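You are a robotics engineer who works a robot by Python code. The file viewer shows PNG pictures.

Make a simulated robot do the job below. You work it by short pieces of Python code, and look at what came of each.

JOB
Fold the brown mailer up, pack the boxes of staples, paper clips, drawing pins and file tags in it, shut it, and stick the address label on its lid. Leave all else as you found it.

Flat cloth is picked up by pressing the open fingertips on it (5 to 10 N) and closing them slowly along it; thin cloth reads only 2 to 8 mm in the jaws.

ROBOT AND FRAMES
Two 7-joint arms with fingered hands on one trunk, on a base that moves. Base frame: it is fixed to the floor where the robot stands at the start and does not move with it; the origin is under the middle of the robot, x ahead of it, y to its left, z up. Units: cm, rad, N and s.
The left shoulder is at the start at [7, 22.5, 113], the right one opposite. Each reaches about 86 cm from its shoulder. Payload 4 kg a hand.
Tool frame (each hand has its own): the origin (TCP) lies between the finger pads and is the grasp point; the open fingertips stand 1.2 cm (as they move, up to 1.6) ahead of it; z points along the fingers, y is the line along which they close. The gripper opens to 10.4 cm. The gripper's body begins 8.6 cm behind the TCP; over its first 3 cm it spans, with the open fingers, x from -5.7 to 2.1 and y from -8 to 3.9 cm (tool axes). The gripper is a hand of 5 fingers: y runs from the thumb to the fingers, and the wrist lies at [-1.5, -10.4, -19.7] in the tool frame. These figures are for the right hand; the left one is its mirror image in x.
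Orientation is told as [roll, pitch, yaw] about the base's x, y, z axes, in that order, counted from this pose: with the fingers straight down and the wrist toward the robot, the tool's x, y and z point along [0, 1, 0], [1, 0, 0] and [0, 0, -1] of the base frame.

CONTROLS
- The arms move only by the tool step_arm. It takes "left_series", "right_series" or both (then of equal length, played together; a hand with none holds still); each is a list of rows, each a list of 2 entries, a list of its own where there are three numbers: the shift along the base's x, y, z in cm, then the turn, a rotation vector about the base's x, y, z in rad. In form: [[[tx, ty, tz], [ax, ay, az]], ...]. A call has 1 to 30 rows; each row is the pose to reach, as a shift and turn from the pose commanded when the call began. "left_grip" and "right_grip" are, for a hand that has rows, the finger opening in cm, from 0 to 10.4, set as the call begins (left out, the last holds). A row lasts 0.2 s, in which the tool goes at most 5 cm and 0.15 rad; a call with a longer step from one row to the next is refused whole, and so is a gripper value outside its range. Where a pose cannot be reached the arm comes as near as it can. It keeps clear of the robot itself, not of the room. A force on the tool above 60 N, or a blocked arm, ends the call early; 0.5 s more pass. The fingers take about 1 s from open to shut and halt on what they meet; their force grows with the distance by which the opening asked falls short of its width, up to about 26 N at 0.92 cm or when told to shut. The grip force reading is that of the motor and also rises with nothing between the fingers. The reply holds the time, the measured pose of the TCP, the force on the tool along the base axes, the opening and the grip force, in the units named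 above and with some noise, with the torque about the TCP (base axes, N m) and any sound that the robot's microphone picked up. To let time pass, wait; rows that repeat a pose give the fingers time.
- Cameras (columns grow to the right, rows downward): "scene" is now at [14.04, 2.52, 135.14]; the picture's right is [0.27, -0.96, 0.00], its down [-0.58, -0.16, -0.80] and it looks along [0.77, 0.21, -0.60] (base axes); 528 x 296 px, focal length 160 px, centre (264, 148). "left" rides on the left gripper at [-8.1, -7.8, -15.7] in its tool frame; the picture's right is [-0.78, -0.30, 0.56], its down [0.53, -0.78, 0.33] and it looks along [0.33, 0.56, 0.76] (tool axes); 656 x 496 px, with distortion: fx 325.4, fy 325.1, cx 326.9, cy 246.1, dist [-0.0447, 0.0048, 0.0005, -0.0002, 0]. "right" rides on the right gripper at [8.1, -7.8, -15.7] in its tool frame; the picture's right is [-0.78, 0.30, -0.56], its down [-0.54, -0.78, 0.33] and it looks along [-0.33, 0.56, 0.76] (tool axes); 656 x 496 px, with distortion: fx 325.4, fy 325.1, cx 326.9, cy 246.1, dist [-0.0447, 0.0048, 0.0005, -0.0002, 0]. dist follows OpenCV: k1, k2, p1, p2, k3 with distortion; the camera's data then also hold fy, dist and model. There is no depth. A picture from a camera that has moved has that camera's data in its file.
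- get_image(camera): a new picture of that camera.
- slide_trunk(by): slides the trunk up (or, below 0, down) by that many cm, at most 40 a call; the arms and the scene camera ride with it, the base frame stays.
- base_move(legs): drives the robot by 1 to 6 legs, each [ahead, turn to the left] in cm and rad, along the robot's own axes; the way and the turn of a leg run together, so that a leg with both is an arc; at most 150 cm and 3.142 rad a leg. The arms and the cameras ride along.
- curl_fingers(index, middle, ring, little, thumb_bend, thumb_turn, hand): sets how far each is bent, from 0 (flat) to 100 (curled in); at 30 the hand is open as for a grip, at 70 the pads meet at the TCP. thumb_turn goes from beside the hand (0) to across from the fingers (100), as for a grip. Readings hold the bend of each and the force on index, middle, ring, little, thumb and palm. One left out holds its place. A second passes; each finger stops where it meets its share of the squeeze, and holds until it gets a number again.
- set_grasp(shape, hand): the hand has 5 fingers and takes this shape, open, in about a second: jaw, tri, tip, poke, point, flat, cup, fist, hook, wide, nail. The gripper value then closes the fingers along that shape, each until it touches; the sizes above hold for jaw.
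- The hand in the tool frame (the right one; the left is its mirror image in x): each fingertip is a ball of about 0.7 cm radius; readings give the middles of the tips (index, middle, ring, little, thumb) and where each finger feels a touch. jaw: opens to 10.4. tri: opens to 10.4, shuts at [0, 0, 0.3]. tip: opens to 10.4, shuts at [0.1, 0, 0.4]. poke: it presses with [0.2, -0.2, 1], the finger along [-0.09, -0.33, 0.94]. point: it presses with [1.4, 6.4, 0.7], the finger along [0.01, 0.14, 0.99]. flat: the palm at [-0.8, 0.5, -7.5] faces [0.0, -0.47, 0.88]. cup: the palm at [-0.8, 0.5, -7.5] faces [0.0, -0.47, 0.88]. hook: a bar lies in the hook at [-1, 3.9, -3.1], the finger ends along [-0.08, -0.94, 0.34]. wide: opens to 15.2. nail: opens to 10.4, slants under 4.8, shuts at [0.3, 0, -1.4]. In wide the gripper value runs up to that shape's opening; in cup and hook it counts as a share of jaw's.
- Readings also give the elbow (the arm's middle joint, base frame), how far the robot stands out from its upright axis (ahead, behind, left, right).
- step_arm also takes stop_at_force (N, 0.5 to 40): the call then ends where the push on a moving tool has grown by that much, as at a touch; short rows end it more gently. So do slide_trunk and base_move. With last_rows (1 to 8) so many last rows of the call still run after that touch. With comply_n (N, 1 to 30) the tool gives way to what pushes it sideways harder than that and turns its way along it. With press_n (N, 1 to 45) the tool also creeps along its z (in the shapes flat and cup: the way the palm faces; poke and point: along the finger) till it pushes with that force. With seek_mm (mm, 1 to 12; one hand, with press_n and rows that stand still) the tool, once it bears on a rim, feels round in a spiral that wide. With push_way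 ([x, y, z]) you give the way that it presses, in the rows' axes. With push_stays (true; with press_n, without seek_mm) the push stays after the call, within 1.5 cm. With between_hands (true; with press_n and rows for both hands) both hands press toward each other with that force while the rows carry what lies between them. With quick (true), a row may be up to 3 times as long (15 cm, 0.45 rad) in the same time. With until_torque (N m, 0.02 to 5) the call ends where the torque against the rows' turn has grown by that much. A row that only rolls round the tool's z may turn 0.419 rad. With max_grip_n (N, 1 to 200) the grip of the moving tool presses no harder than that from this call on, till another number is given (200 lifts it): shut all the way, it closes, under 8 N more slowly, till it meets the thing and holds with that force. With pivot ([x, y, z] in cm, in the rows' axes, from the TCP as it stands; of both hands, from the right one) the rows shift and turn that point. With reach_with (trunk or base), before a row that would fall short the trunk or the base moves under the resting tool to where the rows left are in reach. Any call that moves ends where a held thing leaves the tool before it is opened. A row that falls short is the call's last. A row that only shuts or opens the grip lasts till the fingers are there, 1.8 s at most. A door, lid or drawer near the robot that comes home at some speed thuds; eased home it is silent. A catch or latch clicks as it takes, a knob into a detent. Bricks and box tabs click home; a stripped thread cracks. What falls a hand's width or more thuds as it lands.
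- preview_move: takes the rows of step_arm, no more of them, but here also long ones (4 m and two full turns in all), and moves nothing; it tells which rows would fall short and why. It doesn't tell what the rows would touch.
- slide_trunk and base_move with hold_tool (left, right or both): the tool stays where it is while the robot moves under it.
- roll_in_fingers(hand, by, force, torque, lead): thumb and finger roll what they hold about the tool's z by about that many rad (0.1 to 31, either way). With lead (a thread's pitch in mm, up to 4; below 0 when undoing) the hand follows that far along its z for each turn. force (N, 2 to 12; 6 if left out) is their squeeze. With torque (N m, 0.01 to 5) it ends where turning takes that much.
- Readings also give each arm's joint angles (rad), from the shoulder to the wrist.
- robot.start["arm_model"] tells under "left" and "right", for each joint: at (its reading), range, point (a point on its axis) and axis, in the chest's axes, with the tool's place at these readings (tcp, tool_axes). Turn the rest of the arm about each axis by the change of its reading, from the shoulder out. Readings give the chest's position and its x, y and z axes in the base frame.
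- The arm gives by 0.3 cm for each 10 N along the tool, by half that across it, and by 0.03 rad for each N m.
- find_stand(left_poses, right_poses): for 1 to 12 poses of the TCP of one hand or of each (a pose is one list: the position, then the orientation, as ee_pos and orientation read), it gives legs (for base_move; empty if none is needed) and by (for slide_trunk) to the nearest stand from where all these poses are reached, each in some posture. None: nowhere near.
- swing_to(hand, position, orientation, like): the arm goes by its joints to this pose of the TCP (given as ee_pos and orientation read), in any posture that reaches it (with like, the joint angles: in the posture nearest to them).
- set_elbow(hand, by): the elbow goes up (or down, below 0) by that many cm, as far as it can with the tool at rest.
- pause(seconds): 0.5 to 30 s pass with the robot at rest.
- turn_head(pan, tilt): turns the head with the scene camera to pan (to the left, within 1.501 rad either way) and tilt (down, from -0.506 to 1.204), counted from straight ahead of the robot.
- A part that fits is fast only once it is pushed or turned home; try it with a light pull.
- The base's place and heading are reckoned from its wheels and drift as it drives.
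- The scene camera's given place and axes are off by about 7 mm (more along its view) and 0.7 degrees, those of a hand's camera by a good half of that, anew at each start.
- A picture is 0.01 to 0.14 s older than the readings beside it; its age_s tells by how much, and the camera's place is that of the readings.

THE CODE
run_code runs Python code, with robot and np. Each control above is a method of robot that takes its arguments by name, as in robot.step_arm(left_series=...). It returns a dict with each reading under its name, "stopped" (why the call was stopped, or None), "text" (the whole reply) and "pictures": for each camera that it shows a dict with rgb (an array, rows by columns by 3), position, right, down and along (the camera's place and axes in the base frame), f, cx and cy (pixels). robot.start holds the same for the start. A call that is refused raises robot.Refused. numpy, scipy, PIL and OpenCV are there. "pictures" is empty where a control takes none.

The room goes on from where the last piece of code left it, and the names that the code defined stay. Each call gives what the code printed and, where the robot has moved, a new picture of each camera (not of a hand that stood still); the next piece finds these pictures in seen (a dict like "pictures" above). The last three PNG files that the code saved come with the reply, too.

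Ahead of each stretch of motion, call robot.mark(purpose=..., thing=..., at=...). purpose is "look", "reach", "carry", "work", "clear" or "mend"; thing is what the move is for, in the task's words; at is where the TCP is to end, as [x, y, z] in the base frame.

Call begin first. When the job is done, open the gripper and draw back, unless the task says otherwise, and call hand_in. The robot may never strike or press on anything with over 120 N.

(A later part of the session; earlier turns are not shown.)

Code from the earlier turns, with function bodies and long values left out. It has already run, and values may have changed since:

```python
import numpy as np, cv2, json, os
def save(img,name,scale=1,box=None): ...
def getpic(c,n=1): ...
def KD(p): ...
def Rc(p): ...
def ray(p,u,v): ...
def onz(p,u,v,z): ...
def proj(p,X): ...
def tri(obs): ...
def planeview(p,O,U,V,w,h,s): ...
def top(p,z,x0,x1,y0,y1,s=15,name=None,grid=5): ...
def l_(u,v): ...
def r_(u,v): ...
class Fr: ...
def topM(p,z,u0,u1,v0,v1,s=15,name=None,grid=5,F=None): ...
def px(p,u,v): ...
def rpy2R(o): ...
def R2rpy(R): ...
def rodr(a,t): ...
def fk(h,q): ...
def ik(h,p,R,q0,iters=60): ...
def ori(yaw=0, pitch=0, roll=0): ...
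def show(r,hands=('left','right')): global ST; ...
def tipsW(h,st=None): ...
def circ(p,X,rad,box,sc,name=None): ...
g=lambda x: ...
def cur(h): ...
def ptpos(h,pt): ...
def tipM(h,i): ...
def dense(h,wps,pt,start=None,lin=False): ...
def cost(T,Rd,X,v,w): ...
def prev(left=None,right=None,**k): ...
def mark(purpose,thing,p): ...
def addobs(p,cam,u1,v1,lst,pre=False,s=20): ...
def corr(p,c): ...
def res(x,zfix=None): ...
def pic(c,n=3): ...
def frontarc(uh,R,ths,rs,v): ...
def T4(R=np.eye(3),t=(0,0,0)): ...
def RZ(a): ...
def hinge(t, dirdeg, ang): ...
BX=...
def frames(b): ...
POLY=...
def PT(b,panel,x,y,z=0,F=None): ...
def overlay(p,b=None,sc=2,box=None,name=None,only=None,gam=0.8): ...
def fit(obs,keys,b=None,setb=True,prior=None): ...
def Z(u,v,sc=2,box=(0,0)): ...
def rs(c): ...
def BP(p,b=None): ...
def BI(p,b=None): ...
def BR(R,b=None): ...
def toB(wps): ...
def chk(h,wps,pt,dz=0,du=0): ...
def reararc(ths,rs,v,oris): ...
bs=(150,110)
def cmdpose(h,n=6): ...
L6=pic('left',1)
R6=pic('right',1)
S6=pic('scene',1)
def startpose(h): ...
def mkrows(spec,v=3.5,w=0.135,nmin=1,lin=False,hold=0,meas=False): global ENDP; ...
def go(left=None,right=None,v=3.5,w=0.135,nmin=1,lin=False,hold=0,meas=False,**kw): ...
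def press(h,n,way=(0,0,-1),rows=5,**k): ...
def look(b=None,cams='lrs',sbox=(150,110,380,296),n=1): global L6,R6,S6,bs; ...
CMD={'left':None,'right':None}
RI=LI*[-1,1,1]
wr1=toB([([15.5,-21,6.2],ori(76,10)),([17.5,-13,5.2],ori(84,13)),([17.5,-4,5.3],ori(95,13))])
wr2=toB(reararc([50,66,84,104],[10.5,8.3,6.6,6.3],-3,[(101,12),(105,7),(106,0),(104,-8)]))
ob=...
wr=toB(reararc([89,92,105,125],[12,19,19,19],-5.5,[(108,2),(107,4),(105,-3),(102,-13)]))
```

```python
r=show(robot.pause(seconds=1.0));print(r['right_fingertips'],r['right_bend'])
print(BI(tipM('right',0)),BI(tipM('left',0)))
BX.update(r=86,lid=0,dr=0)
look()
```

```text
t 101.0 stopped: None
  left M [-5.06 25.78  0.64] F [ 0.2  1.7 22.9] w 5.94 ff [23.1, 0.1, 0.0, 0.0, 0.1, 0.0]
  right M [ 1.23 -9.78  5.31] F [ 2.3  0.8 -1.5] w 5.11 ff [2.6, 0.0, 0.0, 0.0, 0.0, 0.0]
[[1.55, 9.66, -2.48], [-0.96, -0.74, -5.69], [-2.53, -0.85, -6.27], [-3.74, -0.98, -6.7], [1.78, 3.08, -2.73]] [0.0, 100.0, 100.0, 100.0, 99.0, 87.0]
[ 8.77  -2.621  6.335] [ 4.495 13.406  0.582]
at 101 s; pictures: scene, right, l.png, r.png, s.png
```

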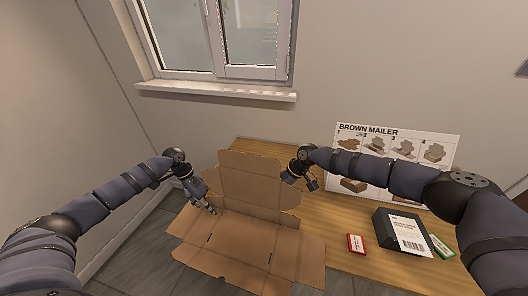

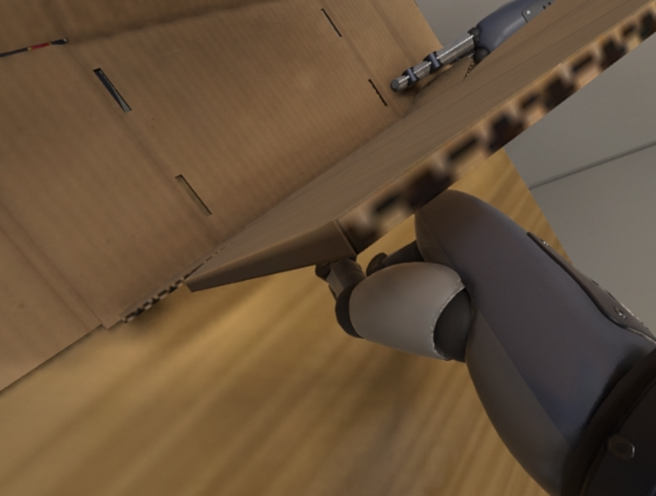

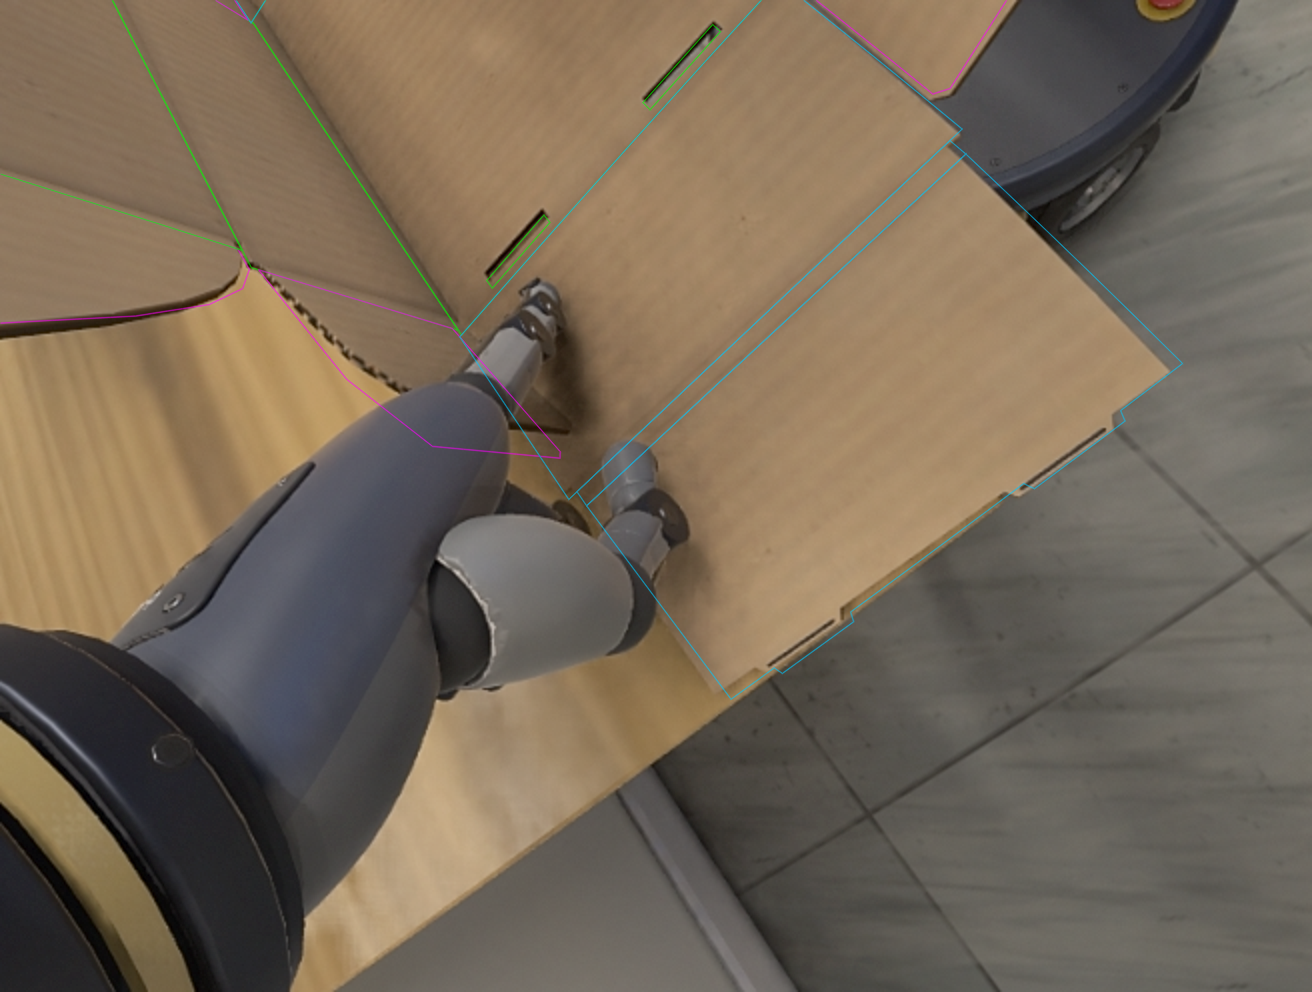

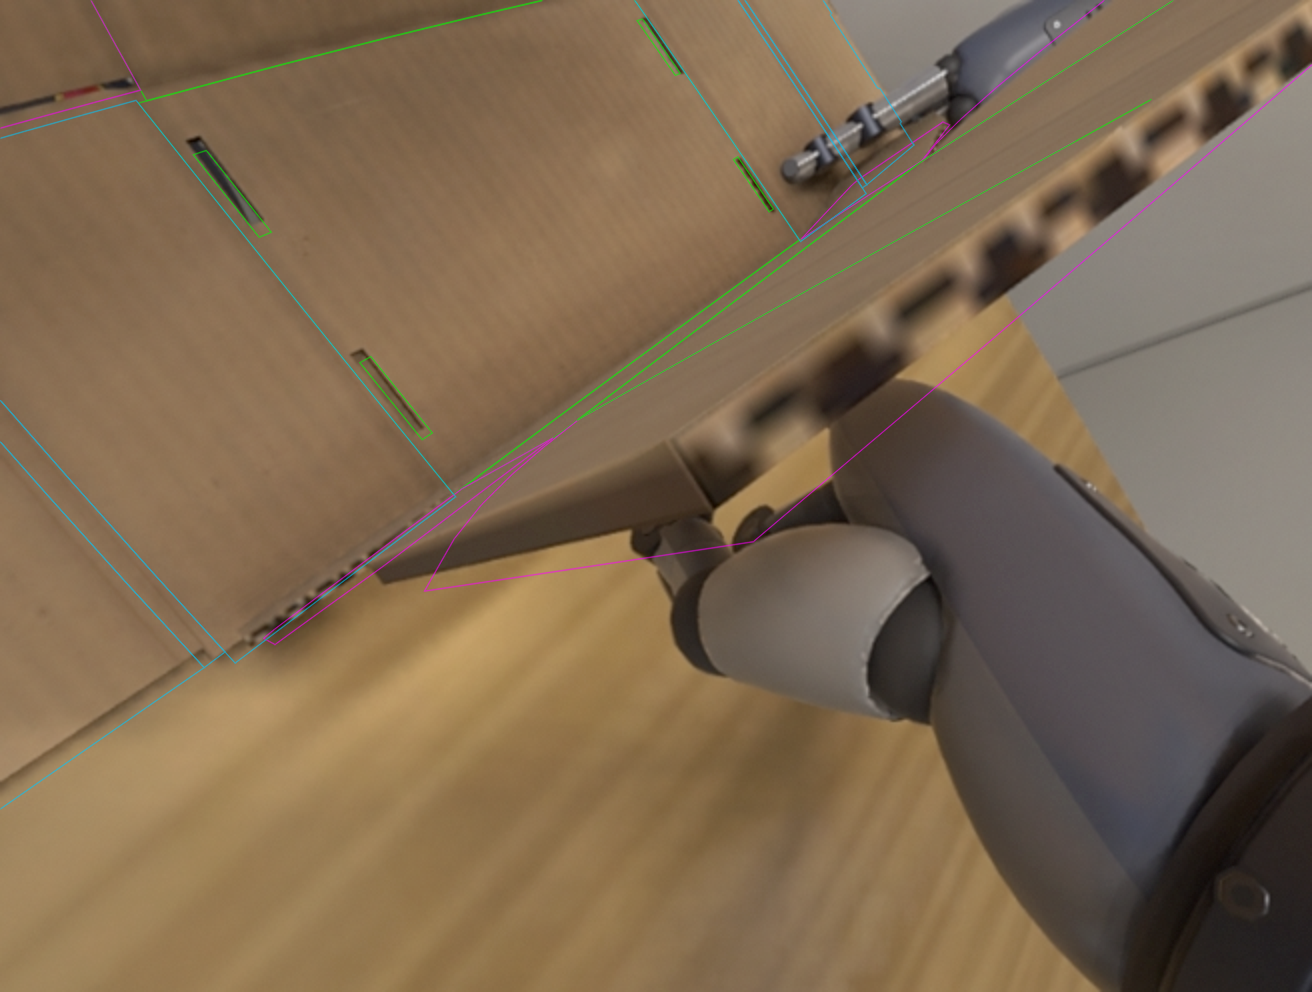

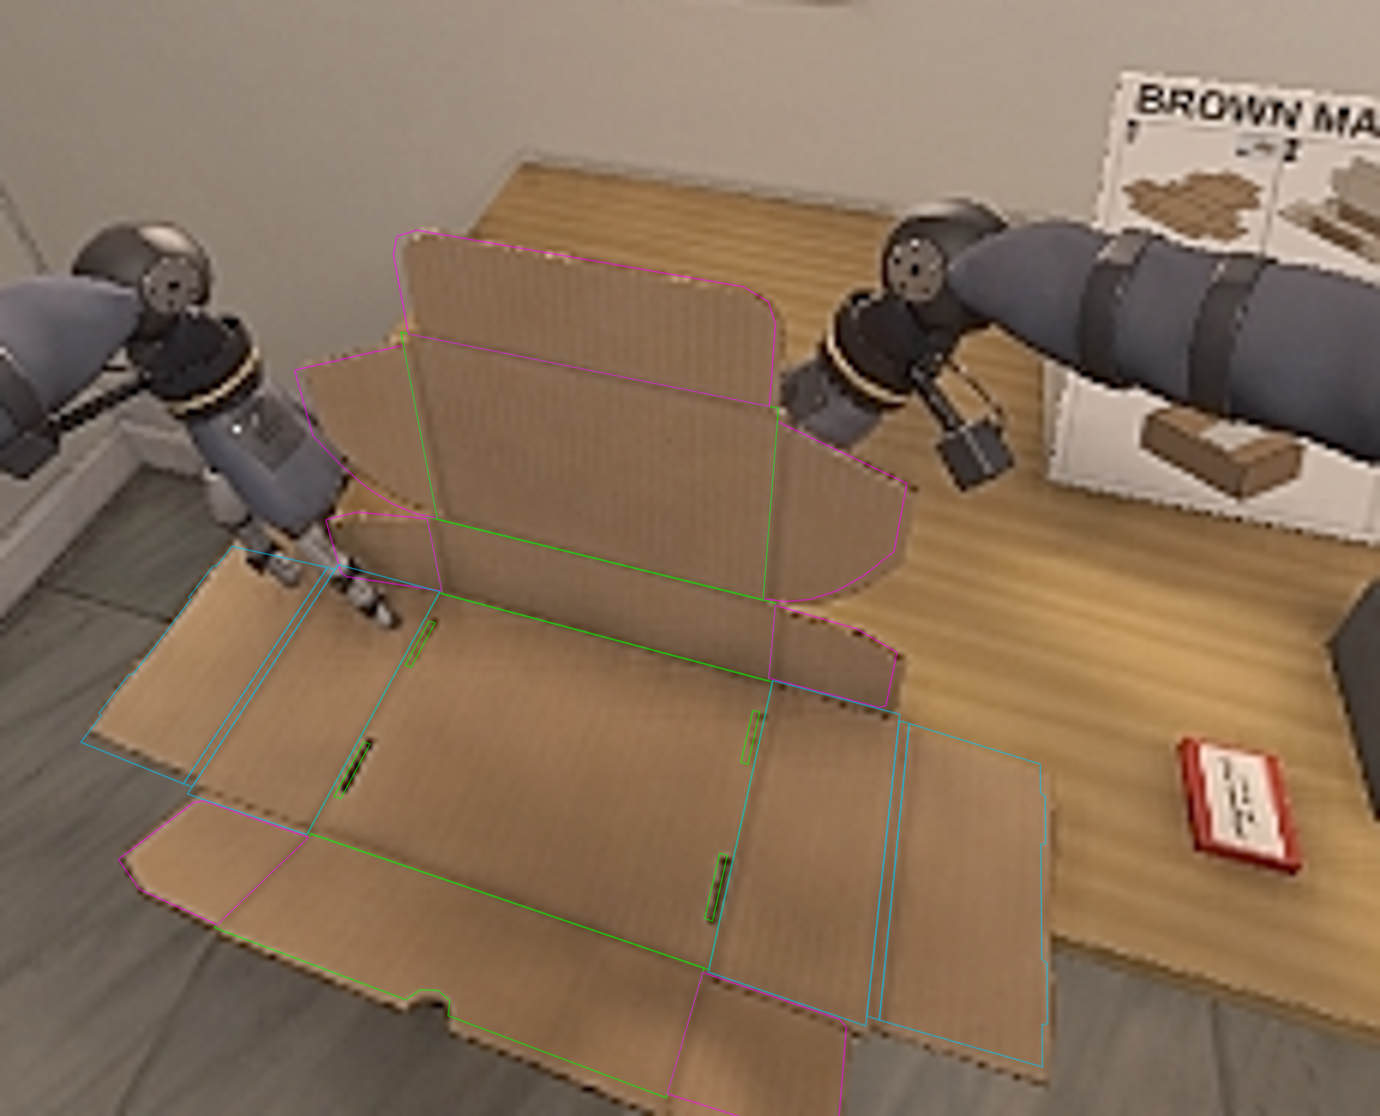

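```python
BX.update(u=-12.55,v=1.55,yaw=-1.4,f=35)
wr=toB(reararc([88,92,106,125],[12,19,19,19],-5.5,[(110,0),(108,3),(106,-3),(102,-13)]))
go(right=(wr,RI),v=2.0)
print(BI(tipM('right',0)),BI(tipM('left',0)))
BX.update(r=120,lid=6,erl=-15,dl=8,dr=0)
look()
```

```text
t 105.1 stopped: None
  left M [-5.1  25.81  0.61] F [ 0.9  1.5 24. ] w 5.94 ff [23.8, 0.0, 0.0, 0.0, 0.0, 0.1]
  right M [-12.25 -13.43  15.87] F [ 0.5 -0.5  0.8] w 5.48 ff [0.7, 0.0, 0.0, 0.1, 0.0, 0.0]
  > right joints allow a turn about the tool's z of: [2.618, -2.793]
[-2.288 -4.929 16.375] [ 4.408 13.651  0.552]
at 105 s; pictures: scene, right, l.png, r.png, s.png
```

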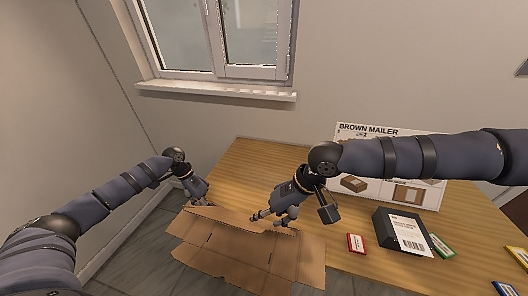

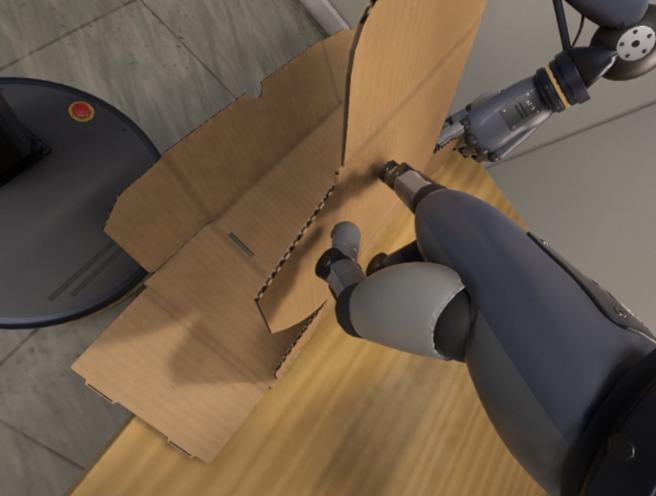

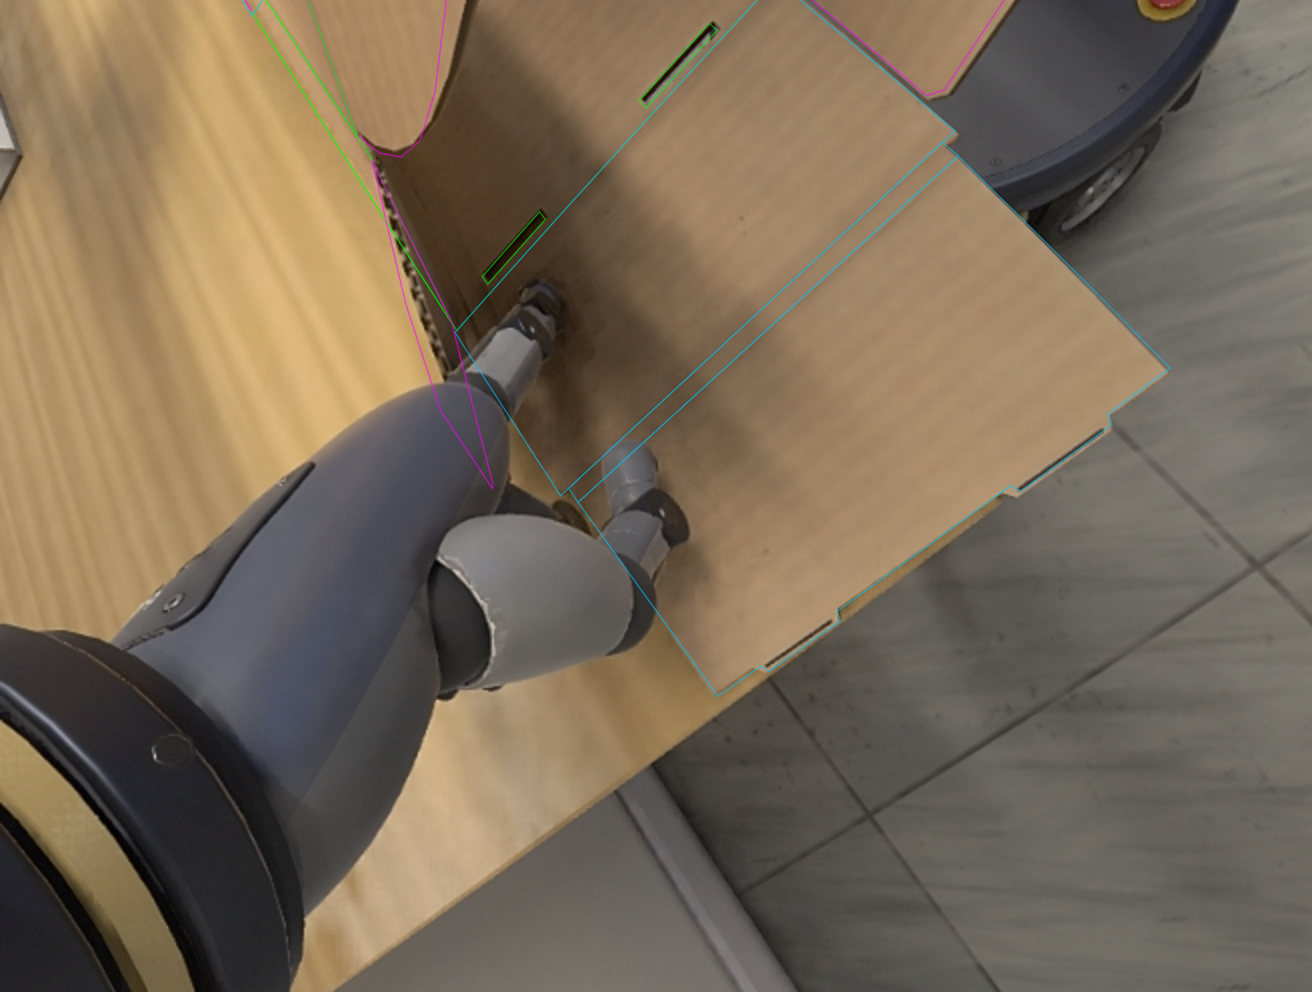

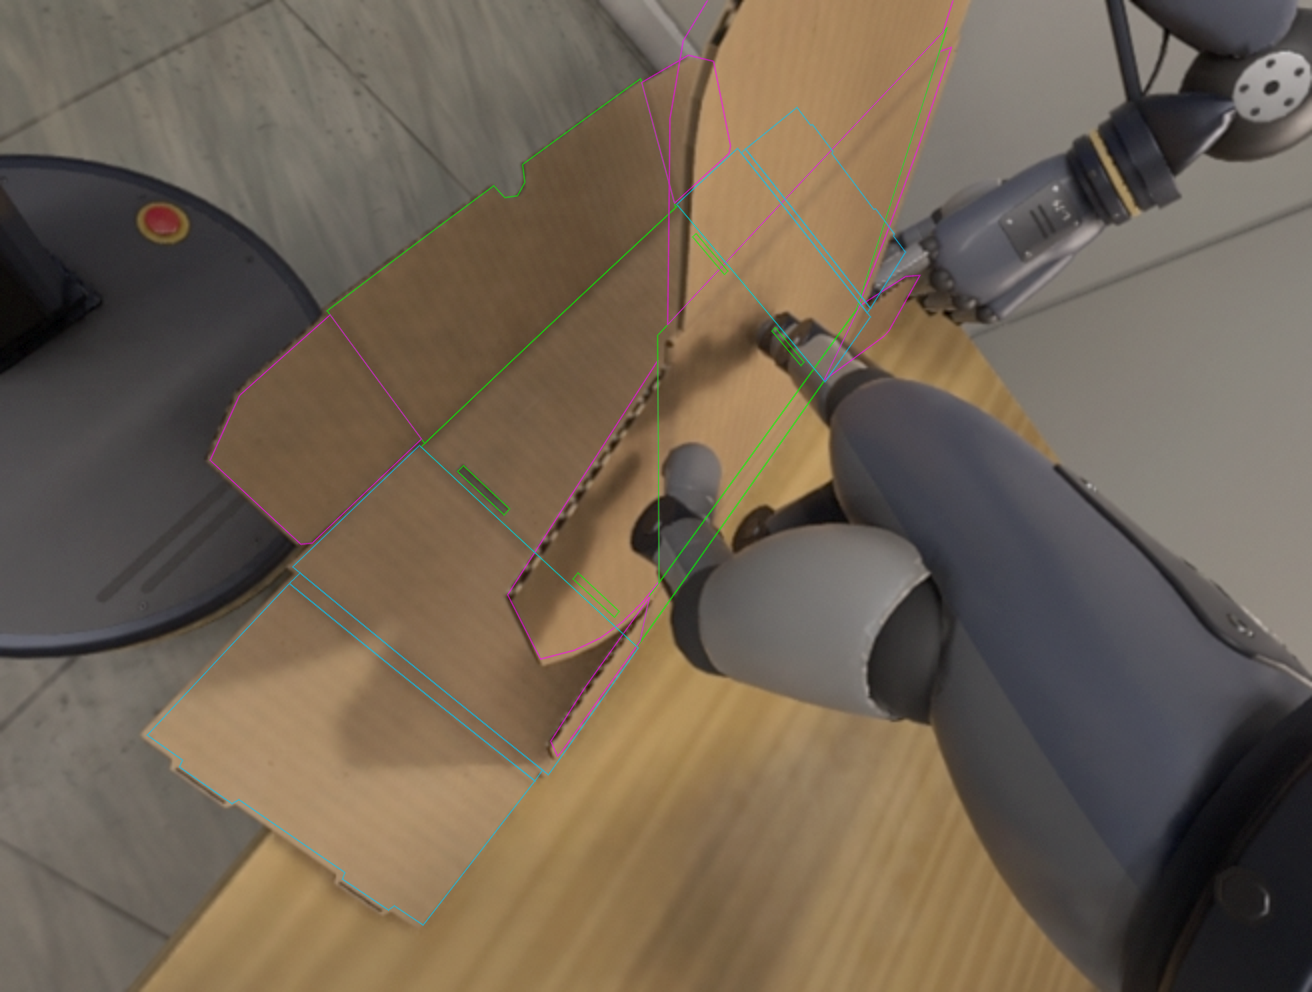

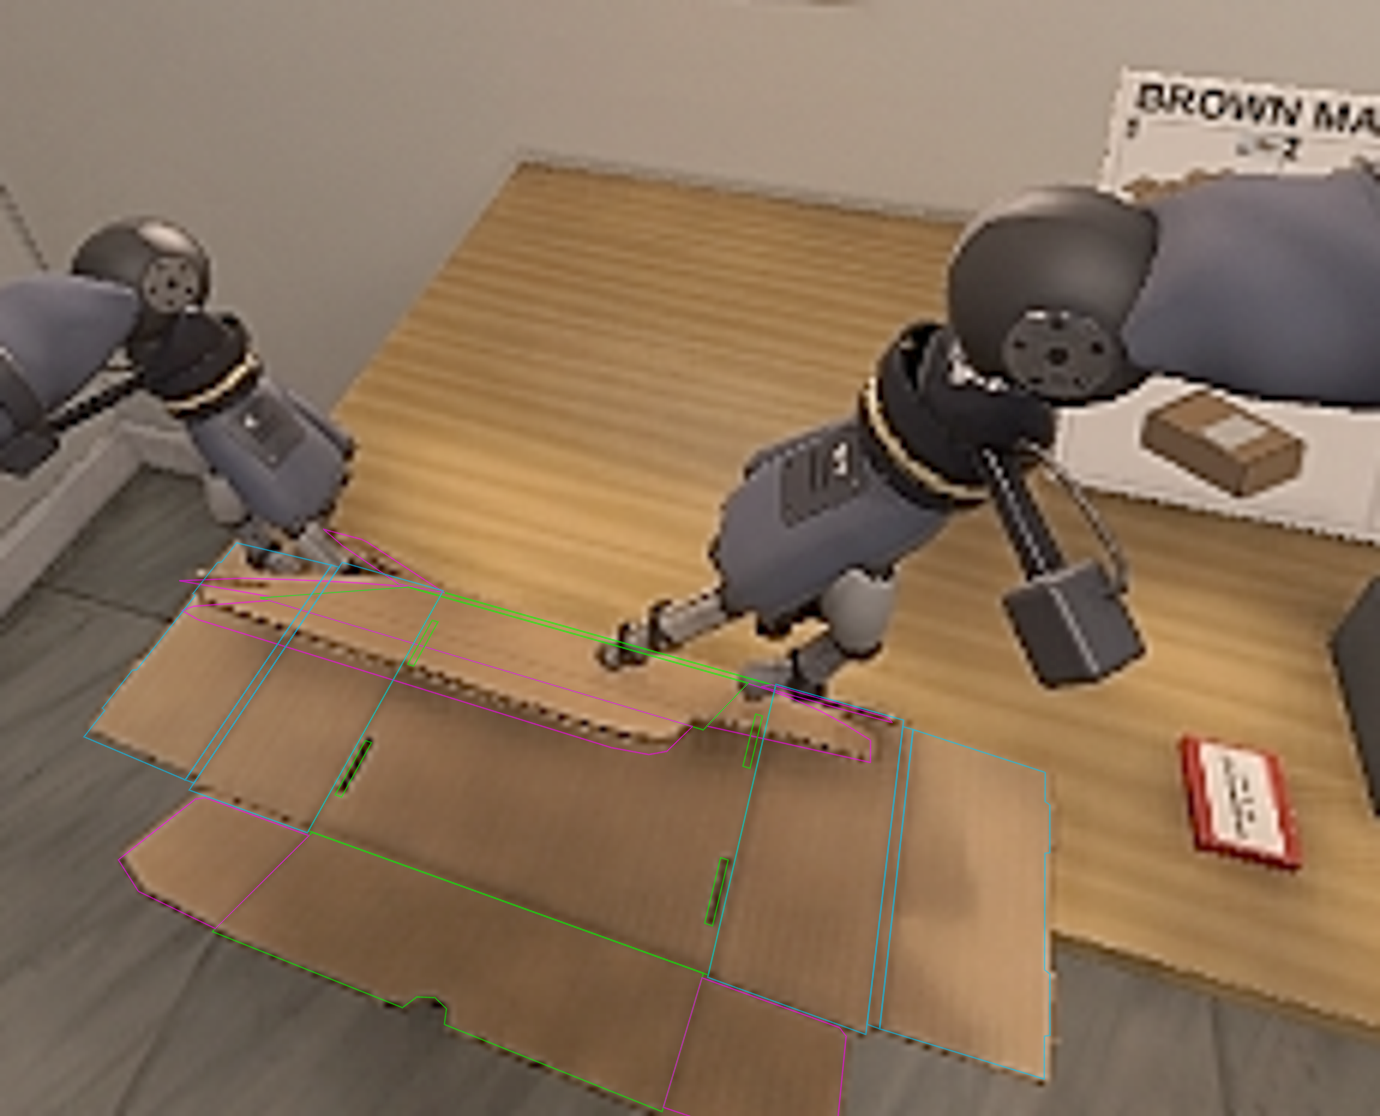

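```python
print(POLY)
look()
for h in ('left','right'): print(h,cur(h)[0], ST[h+'_ft_force'])
```

```text
{'base': [(-7.65, -11.45), (7.65, -11.45), (7.65, 11.45), (-7.65, 11.45)], 'f': [(0, -11.2), (7.65, -11.2), (7.65, -1.05), (6.9, -0.75), (6.6, 0), (6.9, 0.75), (7.65, 1.05), (7.65, 11.2), (0, 11.2)], 'r': [(0, -11.2), (7.65, -11.2), (7.65, 11.2), (0, 11.2)], 'efl': array([[0.  , 0.3 ],
       [6.8 , 0.3 ],
       [7.15, 0.65],
       [7.15, 5.95],
       [4.75, 7.15],
       [0.  , 7.45]]), 'err': array([[0.  , 0.3 ],
       [6.8 , 0.3 ],
       [7.15, 0.65],
       [7.15, 5.95],
       [4.75, 7.15],
       [0.  , 7.45]]), 'efr': array([[ 0.  , -0.3 ],
       [ 6.8 , -0.3 ],
       [ 7.15, -0.65],
       [ 7.15, -5.95],
       [ 4.75, -7.15],
       [ 0.  , -7.45]]), 'erl': array([[ 0.  , -0.3 ],
       [ 6.8 , -0.3 ],
       [ 7.15, -0.65],
       [ 7.15, -5.95],
       [ 4.75, -7.15],
       [ 0.  , -7.45]]), 'dl': array([[  0.  ,  -0.12],
       [  1.3 ,  -0.35],
       [  2.7 ,  -1.1 ],
       [  4.1 ,  -2.4 ],
       [  5.4 ,  -4.2 ],
       [  6.7 ,  -6.6 ],
       [  6.7 , -11.73],
       [  0.  , -14.1 ]]), 'dr': array([[ 0.  ,  0.12],
       [ 1.3 ,  0.35],
       [ 2.7 ,  1.1 ],
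       [ 4.1 ,  2.4 ],
       [ 5.4 ,  4.2 ],
       [ 6.7 ,  6.6 ],
       [ 6.7 , 11.73],
       [ 0.  , 14.1 ]]), 'lid': [(0, -10.46), (15, -10.46), (15, 10.46), (0, 10.46)], 't': [(0, -10), (5.2, -10), (6.4, -9.6), (7, -8.4), (7, 8.4), (6.4, 9.6), (5.2, 10), (0, 10)], 'ol': [(0, -7.75), (7.8, -7.75), (7.8, 7.75), (0, 7.75)], 'orr': [(0, -7.75), (7.8, -7.75), (7.8, 7.75), (0, 7.75)], 'sl': [(0, -7.35), (0.6, -7.35), (0.6, 7.35), (0, 7.35)], 'il': [(0, -7.35), (7.5, -7.03), (7.5, -5.4), (7.75, -5.3), (7.75, -2.8), (7.5, -2.7), (7.5, 2.7), (7.75, 2.8), (7.75, 5.3), (7.5, 5.4), (7.5, 7.03), (0, 7.35)], 'sr': [(0, -7.35), (0.6, -7.35), (0.6, 7.35), (0, 7.35)], 'ir': [(0, -7.35), (7.5, -7.03), (7.5, -5.4), (7.75, -5.3), (7.75, -2.8), (7.5, -2.7), (7.5, 2.7), (7.75, 2.8), (7.75, 5.3), (7.5, 5.4), (7.5, 7.03), (0, 7.35)]}
left [-5.099 25.806  0.611] [0.3, 1.7, 24.0]
right [-12.246 -13.425  15.871] [0.7, -0.3, 0.8]
at 105 s; pictures: l.png, r.png, s.png
```

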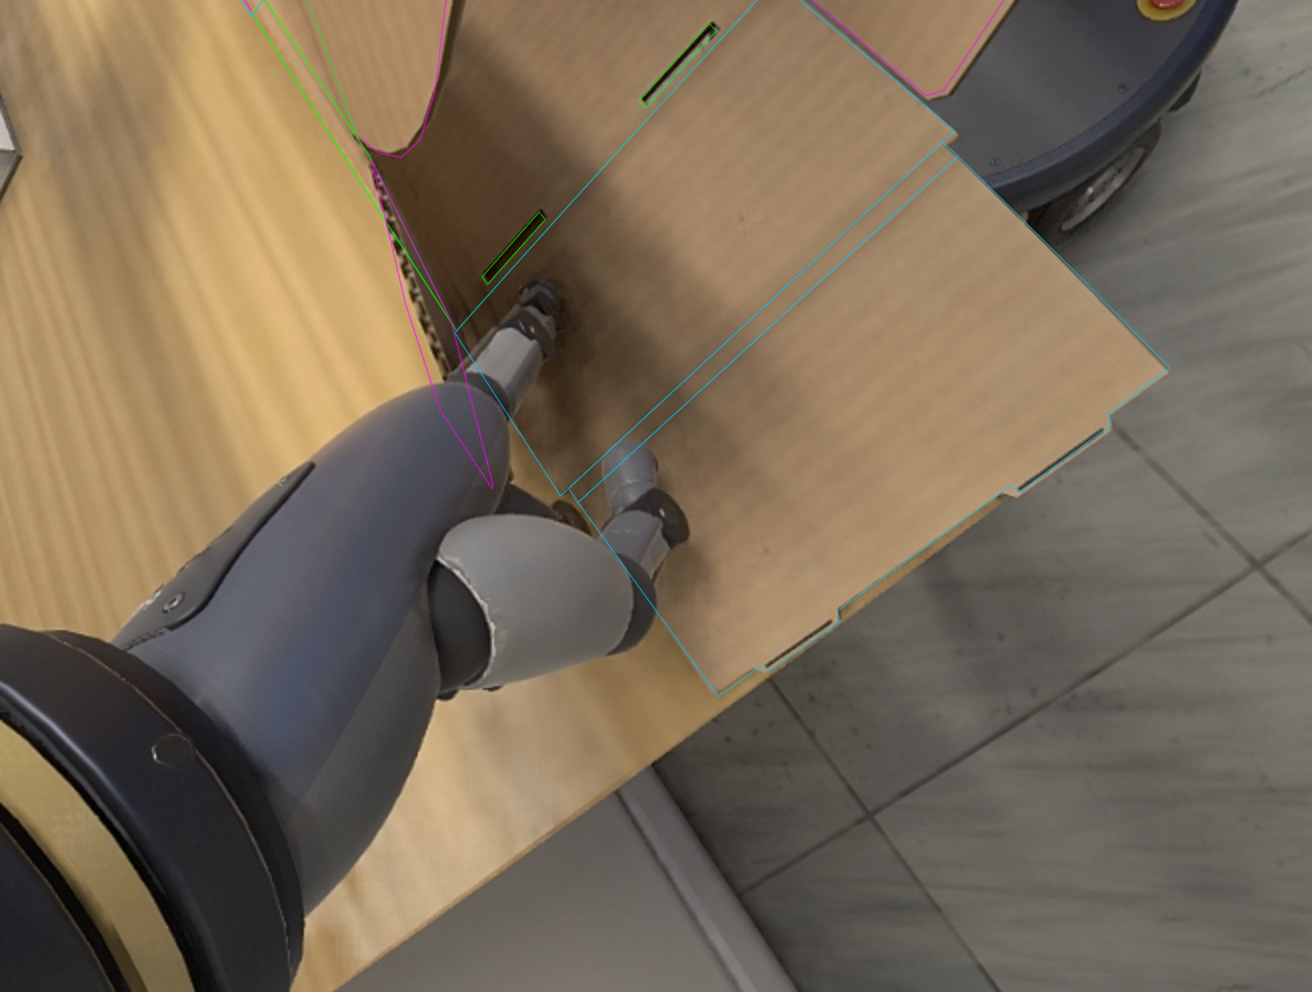

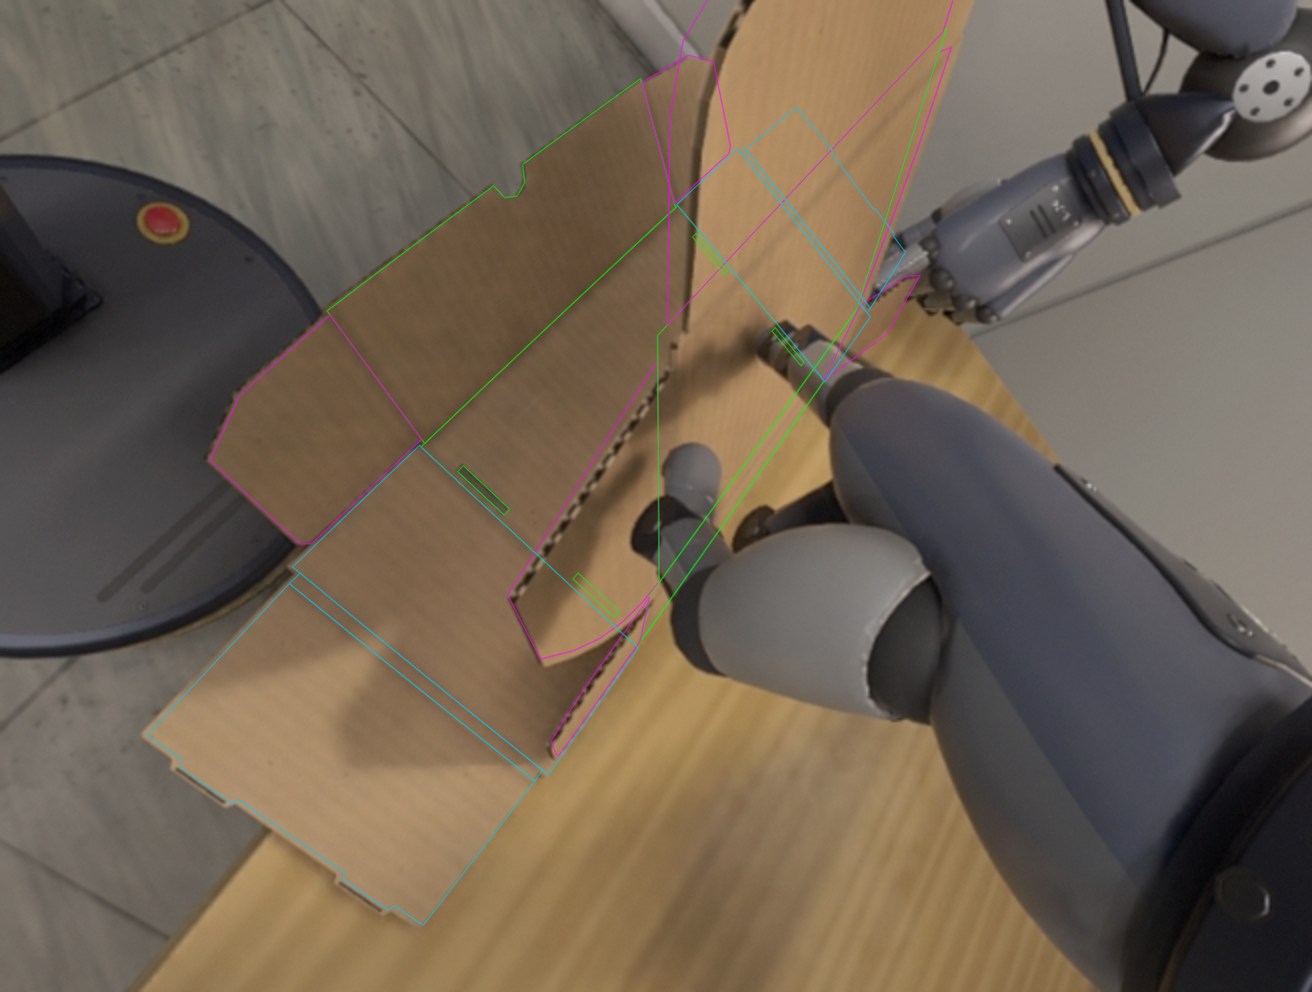

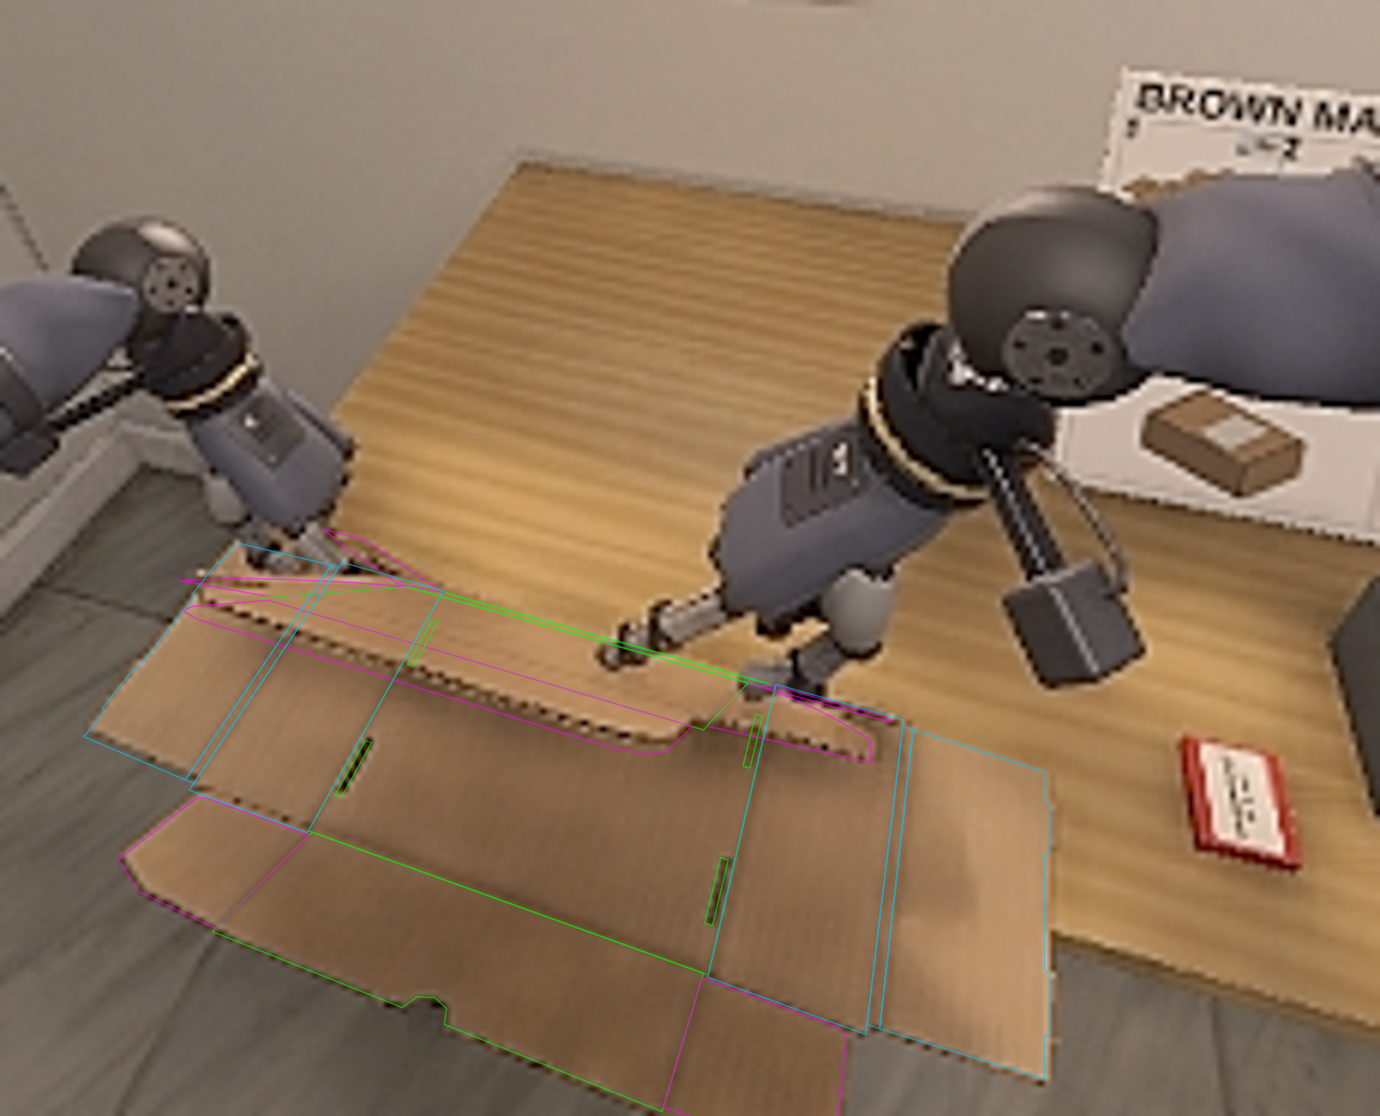

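```python
wp=toB(reararc([133,146,158,167],[19,19,19,19],-5.3,[(101,-17),(99,-23),(97,-28),(95,-30)]))
for w_ in wp: print(w_[0].round(1))
chk('right',wp,RI)
prev(right=(wp,RI),v=2.0)
print(CMD['right'] is None, BI(tipM('right',0)), BI(tipM('left',0)))
```

```text
[-17.4  -3.6  14.5]
[-20.3  -3.6  11.4]
[-22.3  -3.5   8. ]
[-23.4  -3.5   5.2]
['d38 m0.50', 'd36 m0.45', 'd36 m0.43', 'd36 m0.43']
8 rows: every row is in reach
right fingertips at the last pose, as now bent (base frame): [[33.7, 23.6, 81.2], [37.8, 17.5, 89.2], [39.1, 18.2, 89.8], [40.2, 18.8, 90.2], [34.5, 17.9, 84.7]]
False [-2.288 -4.929 16.375] [ 4.408 13.651  0.552]
at 105 s; pictures: scene
```

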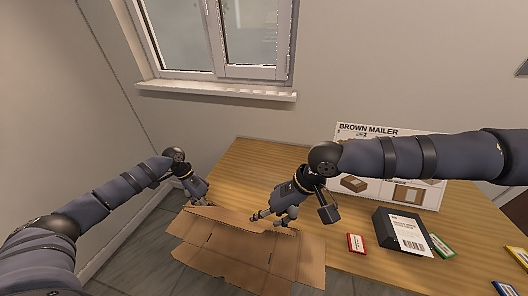

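```python
mark('work','mailer rear wall',wp[-1][0])
r=go(right=(wp,RI),v=2.0,stop_at_force=6)
BX.update(r=163,lid=6,erl=-40)
look()
print(BI(tipM('right',0)), BI(tipM('left',0)))
```

```text
t 110.9 stopped: None
  left M [-5.07 25.8   0.6 ] F [ 0.9  1.3 22.7] w 5.94 ff [24.1, 0.0, 0.0, 0.0, 0.1, 0.0]
  right M [-21.62 -13.04   7.91] F [ 1.2 -0.6  2.5] w 5.48 ff [1.4, 0.1, 0.1, 0.0, 0.1, 0.0]
  > right joints allow a turn about the tool's z of: [1.047, -2.094]
[-11.606  -4.862   5.489] [ 4.443 13.64   0.563]
at 111 s; pictures: scene, right, l.png, r.png, s.png
```

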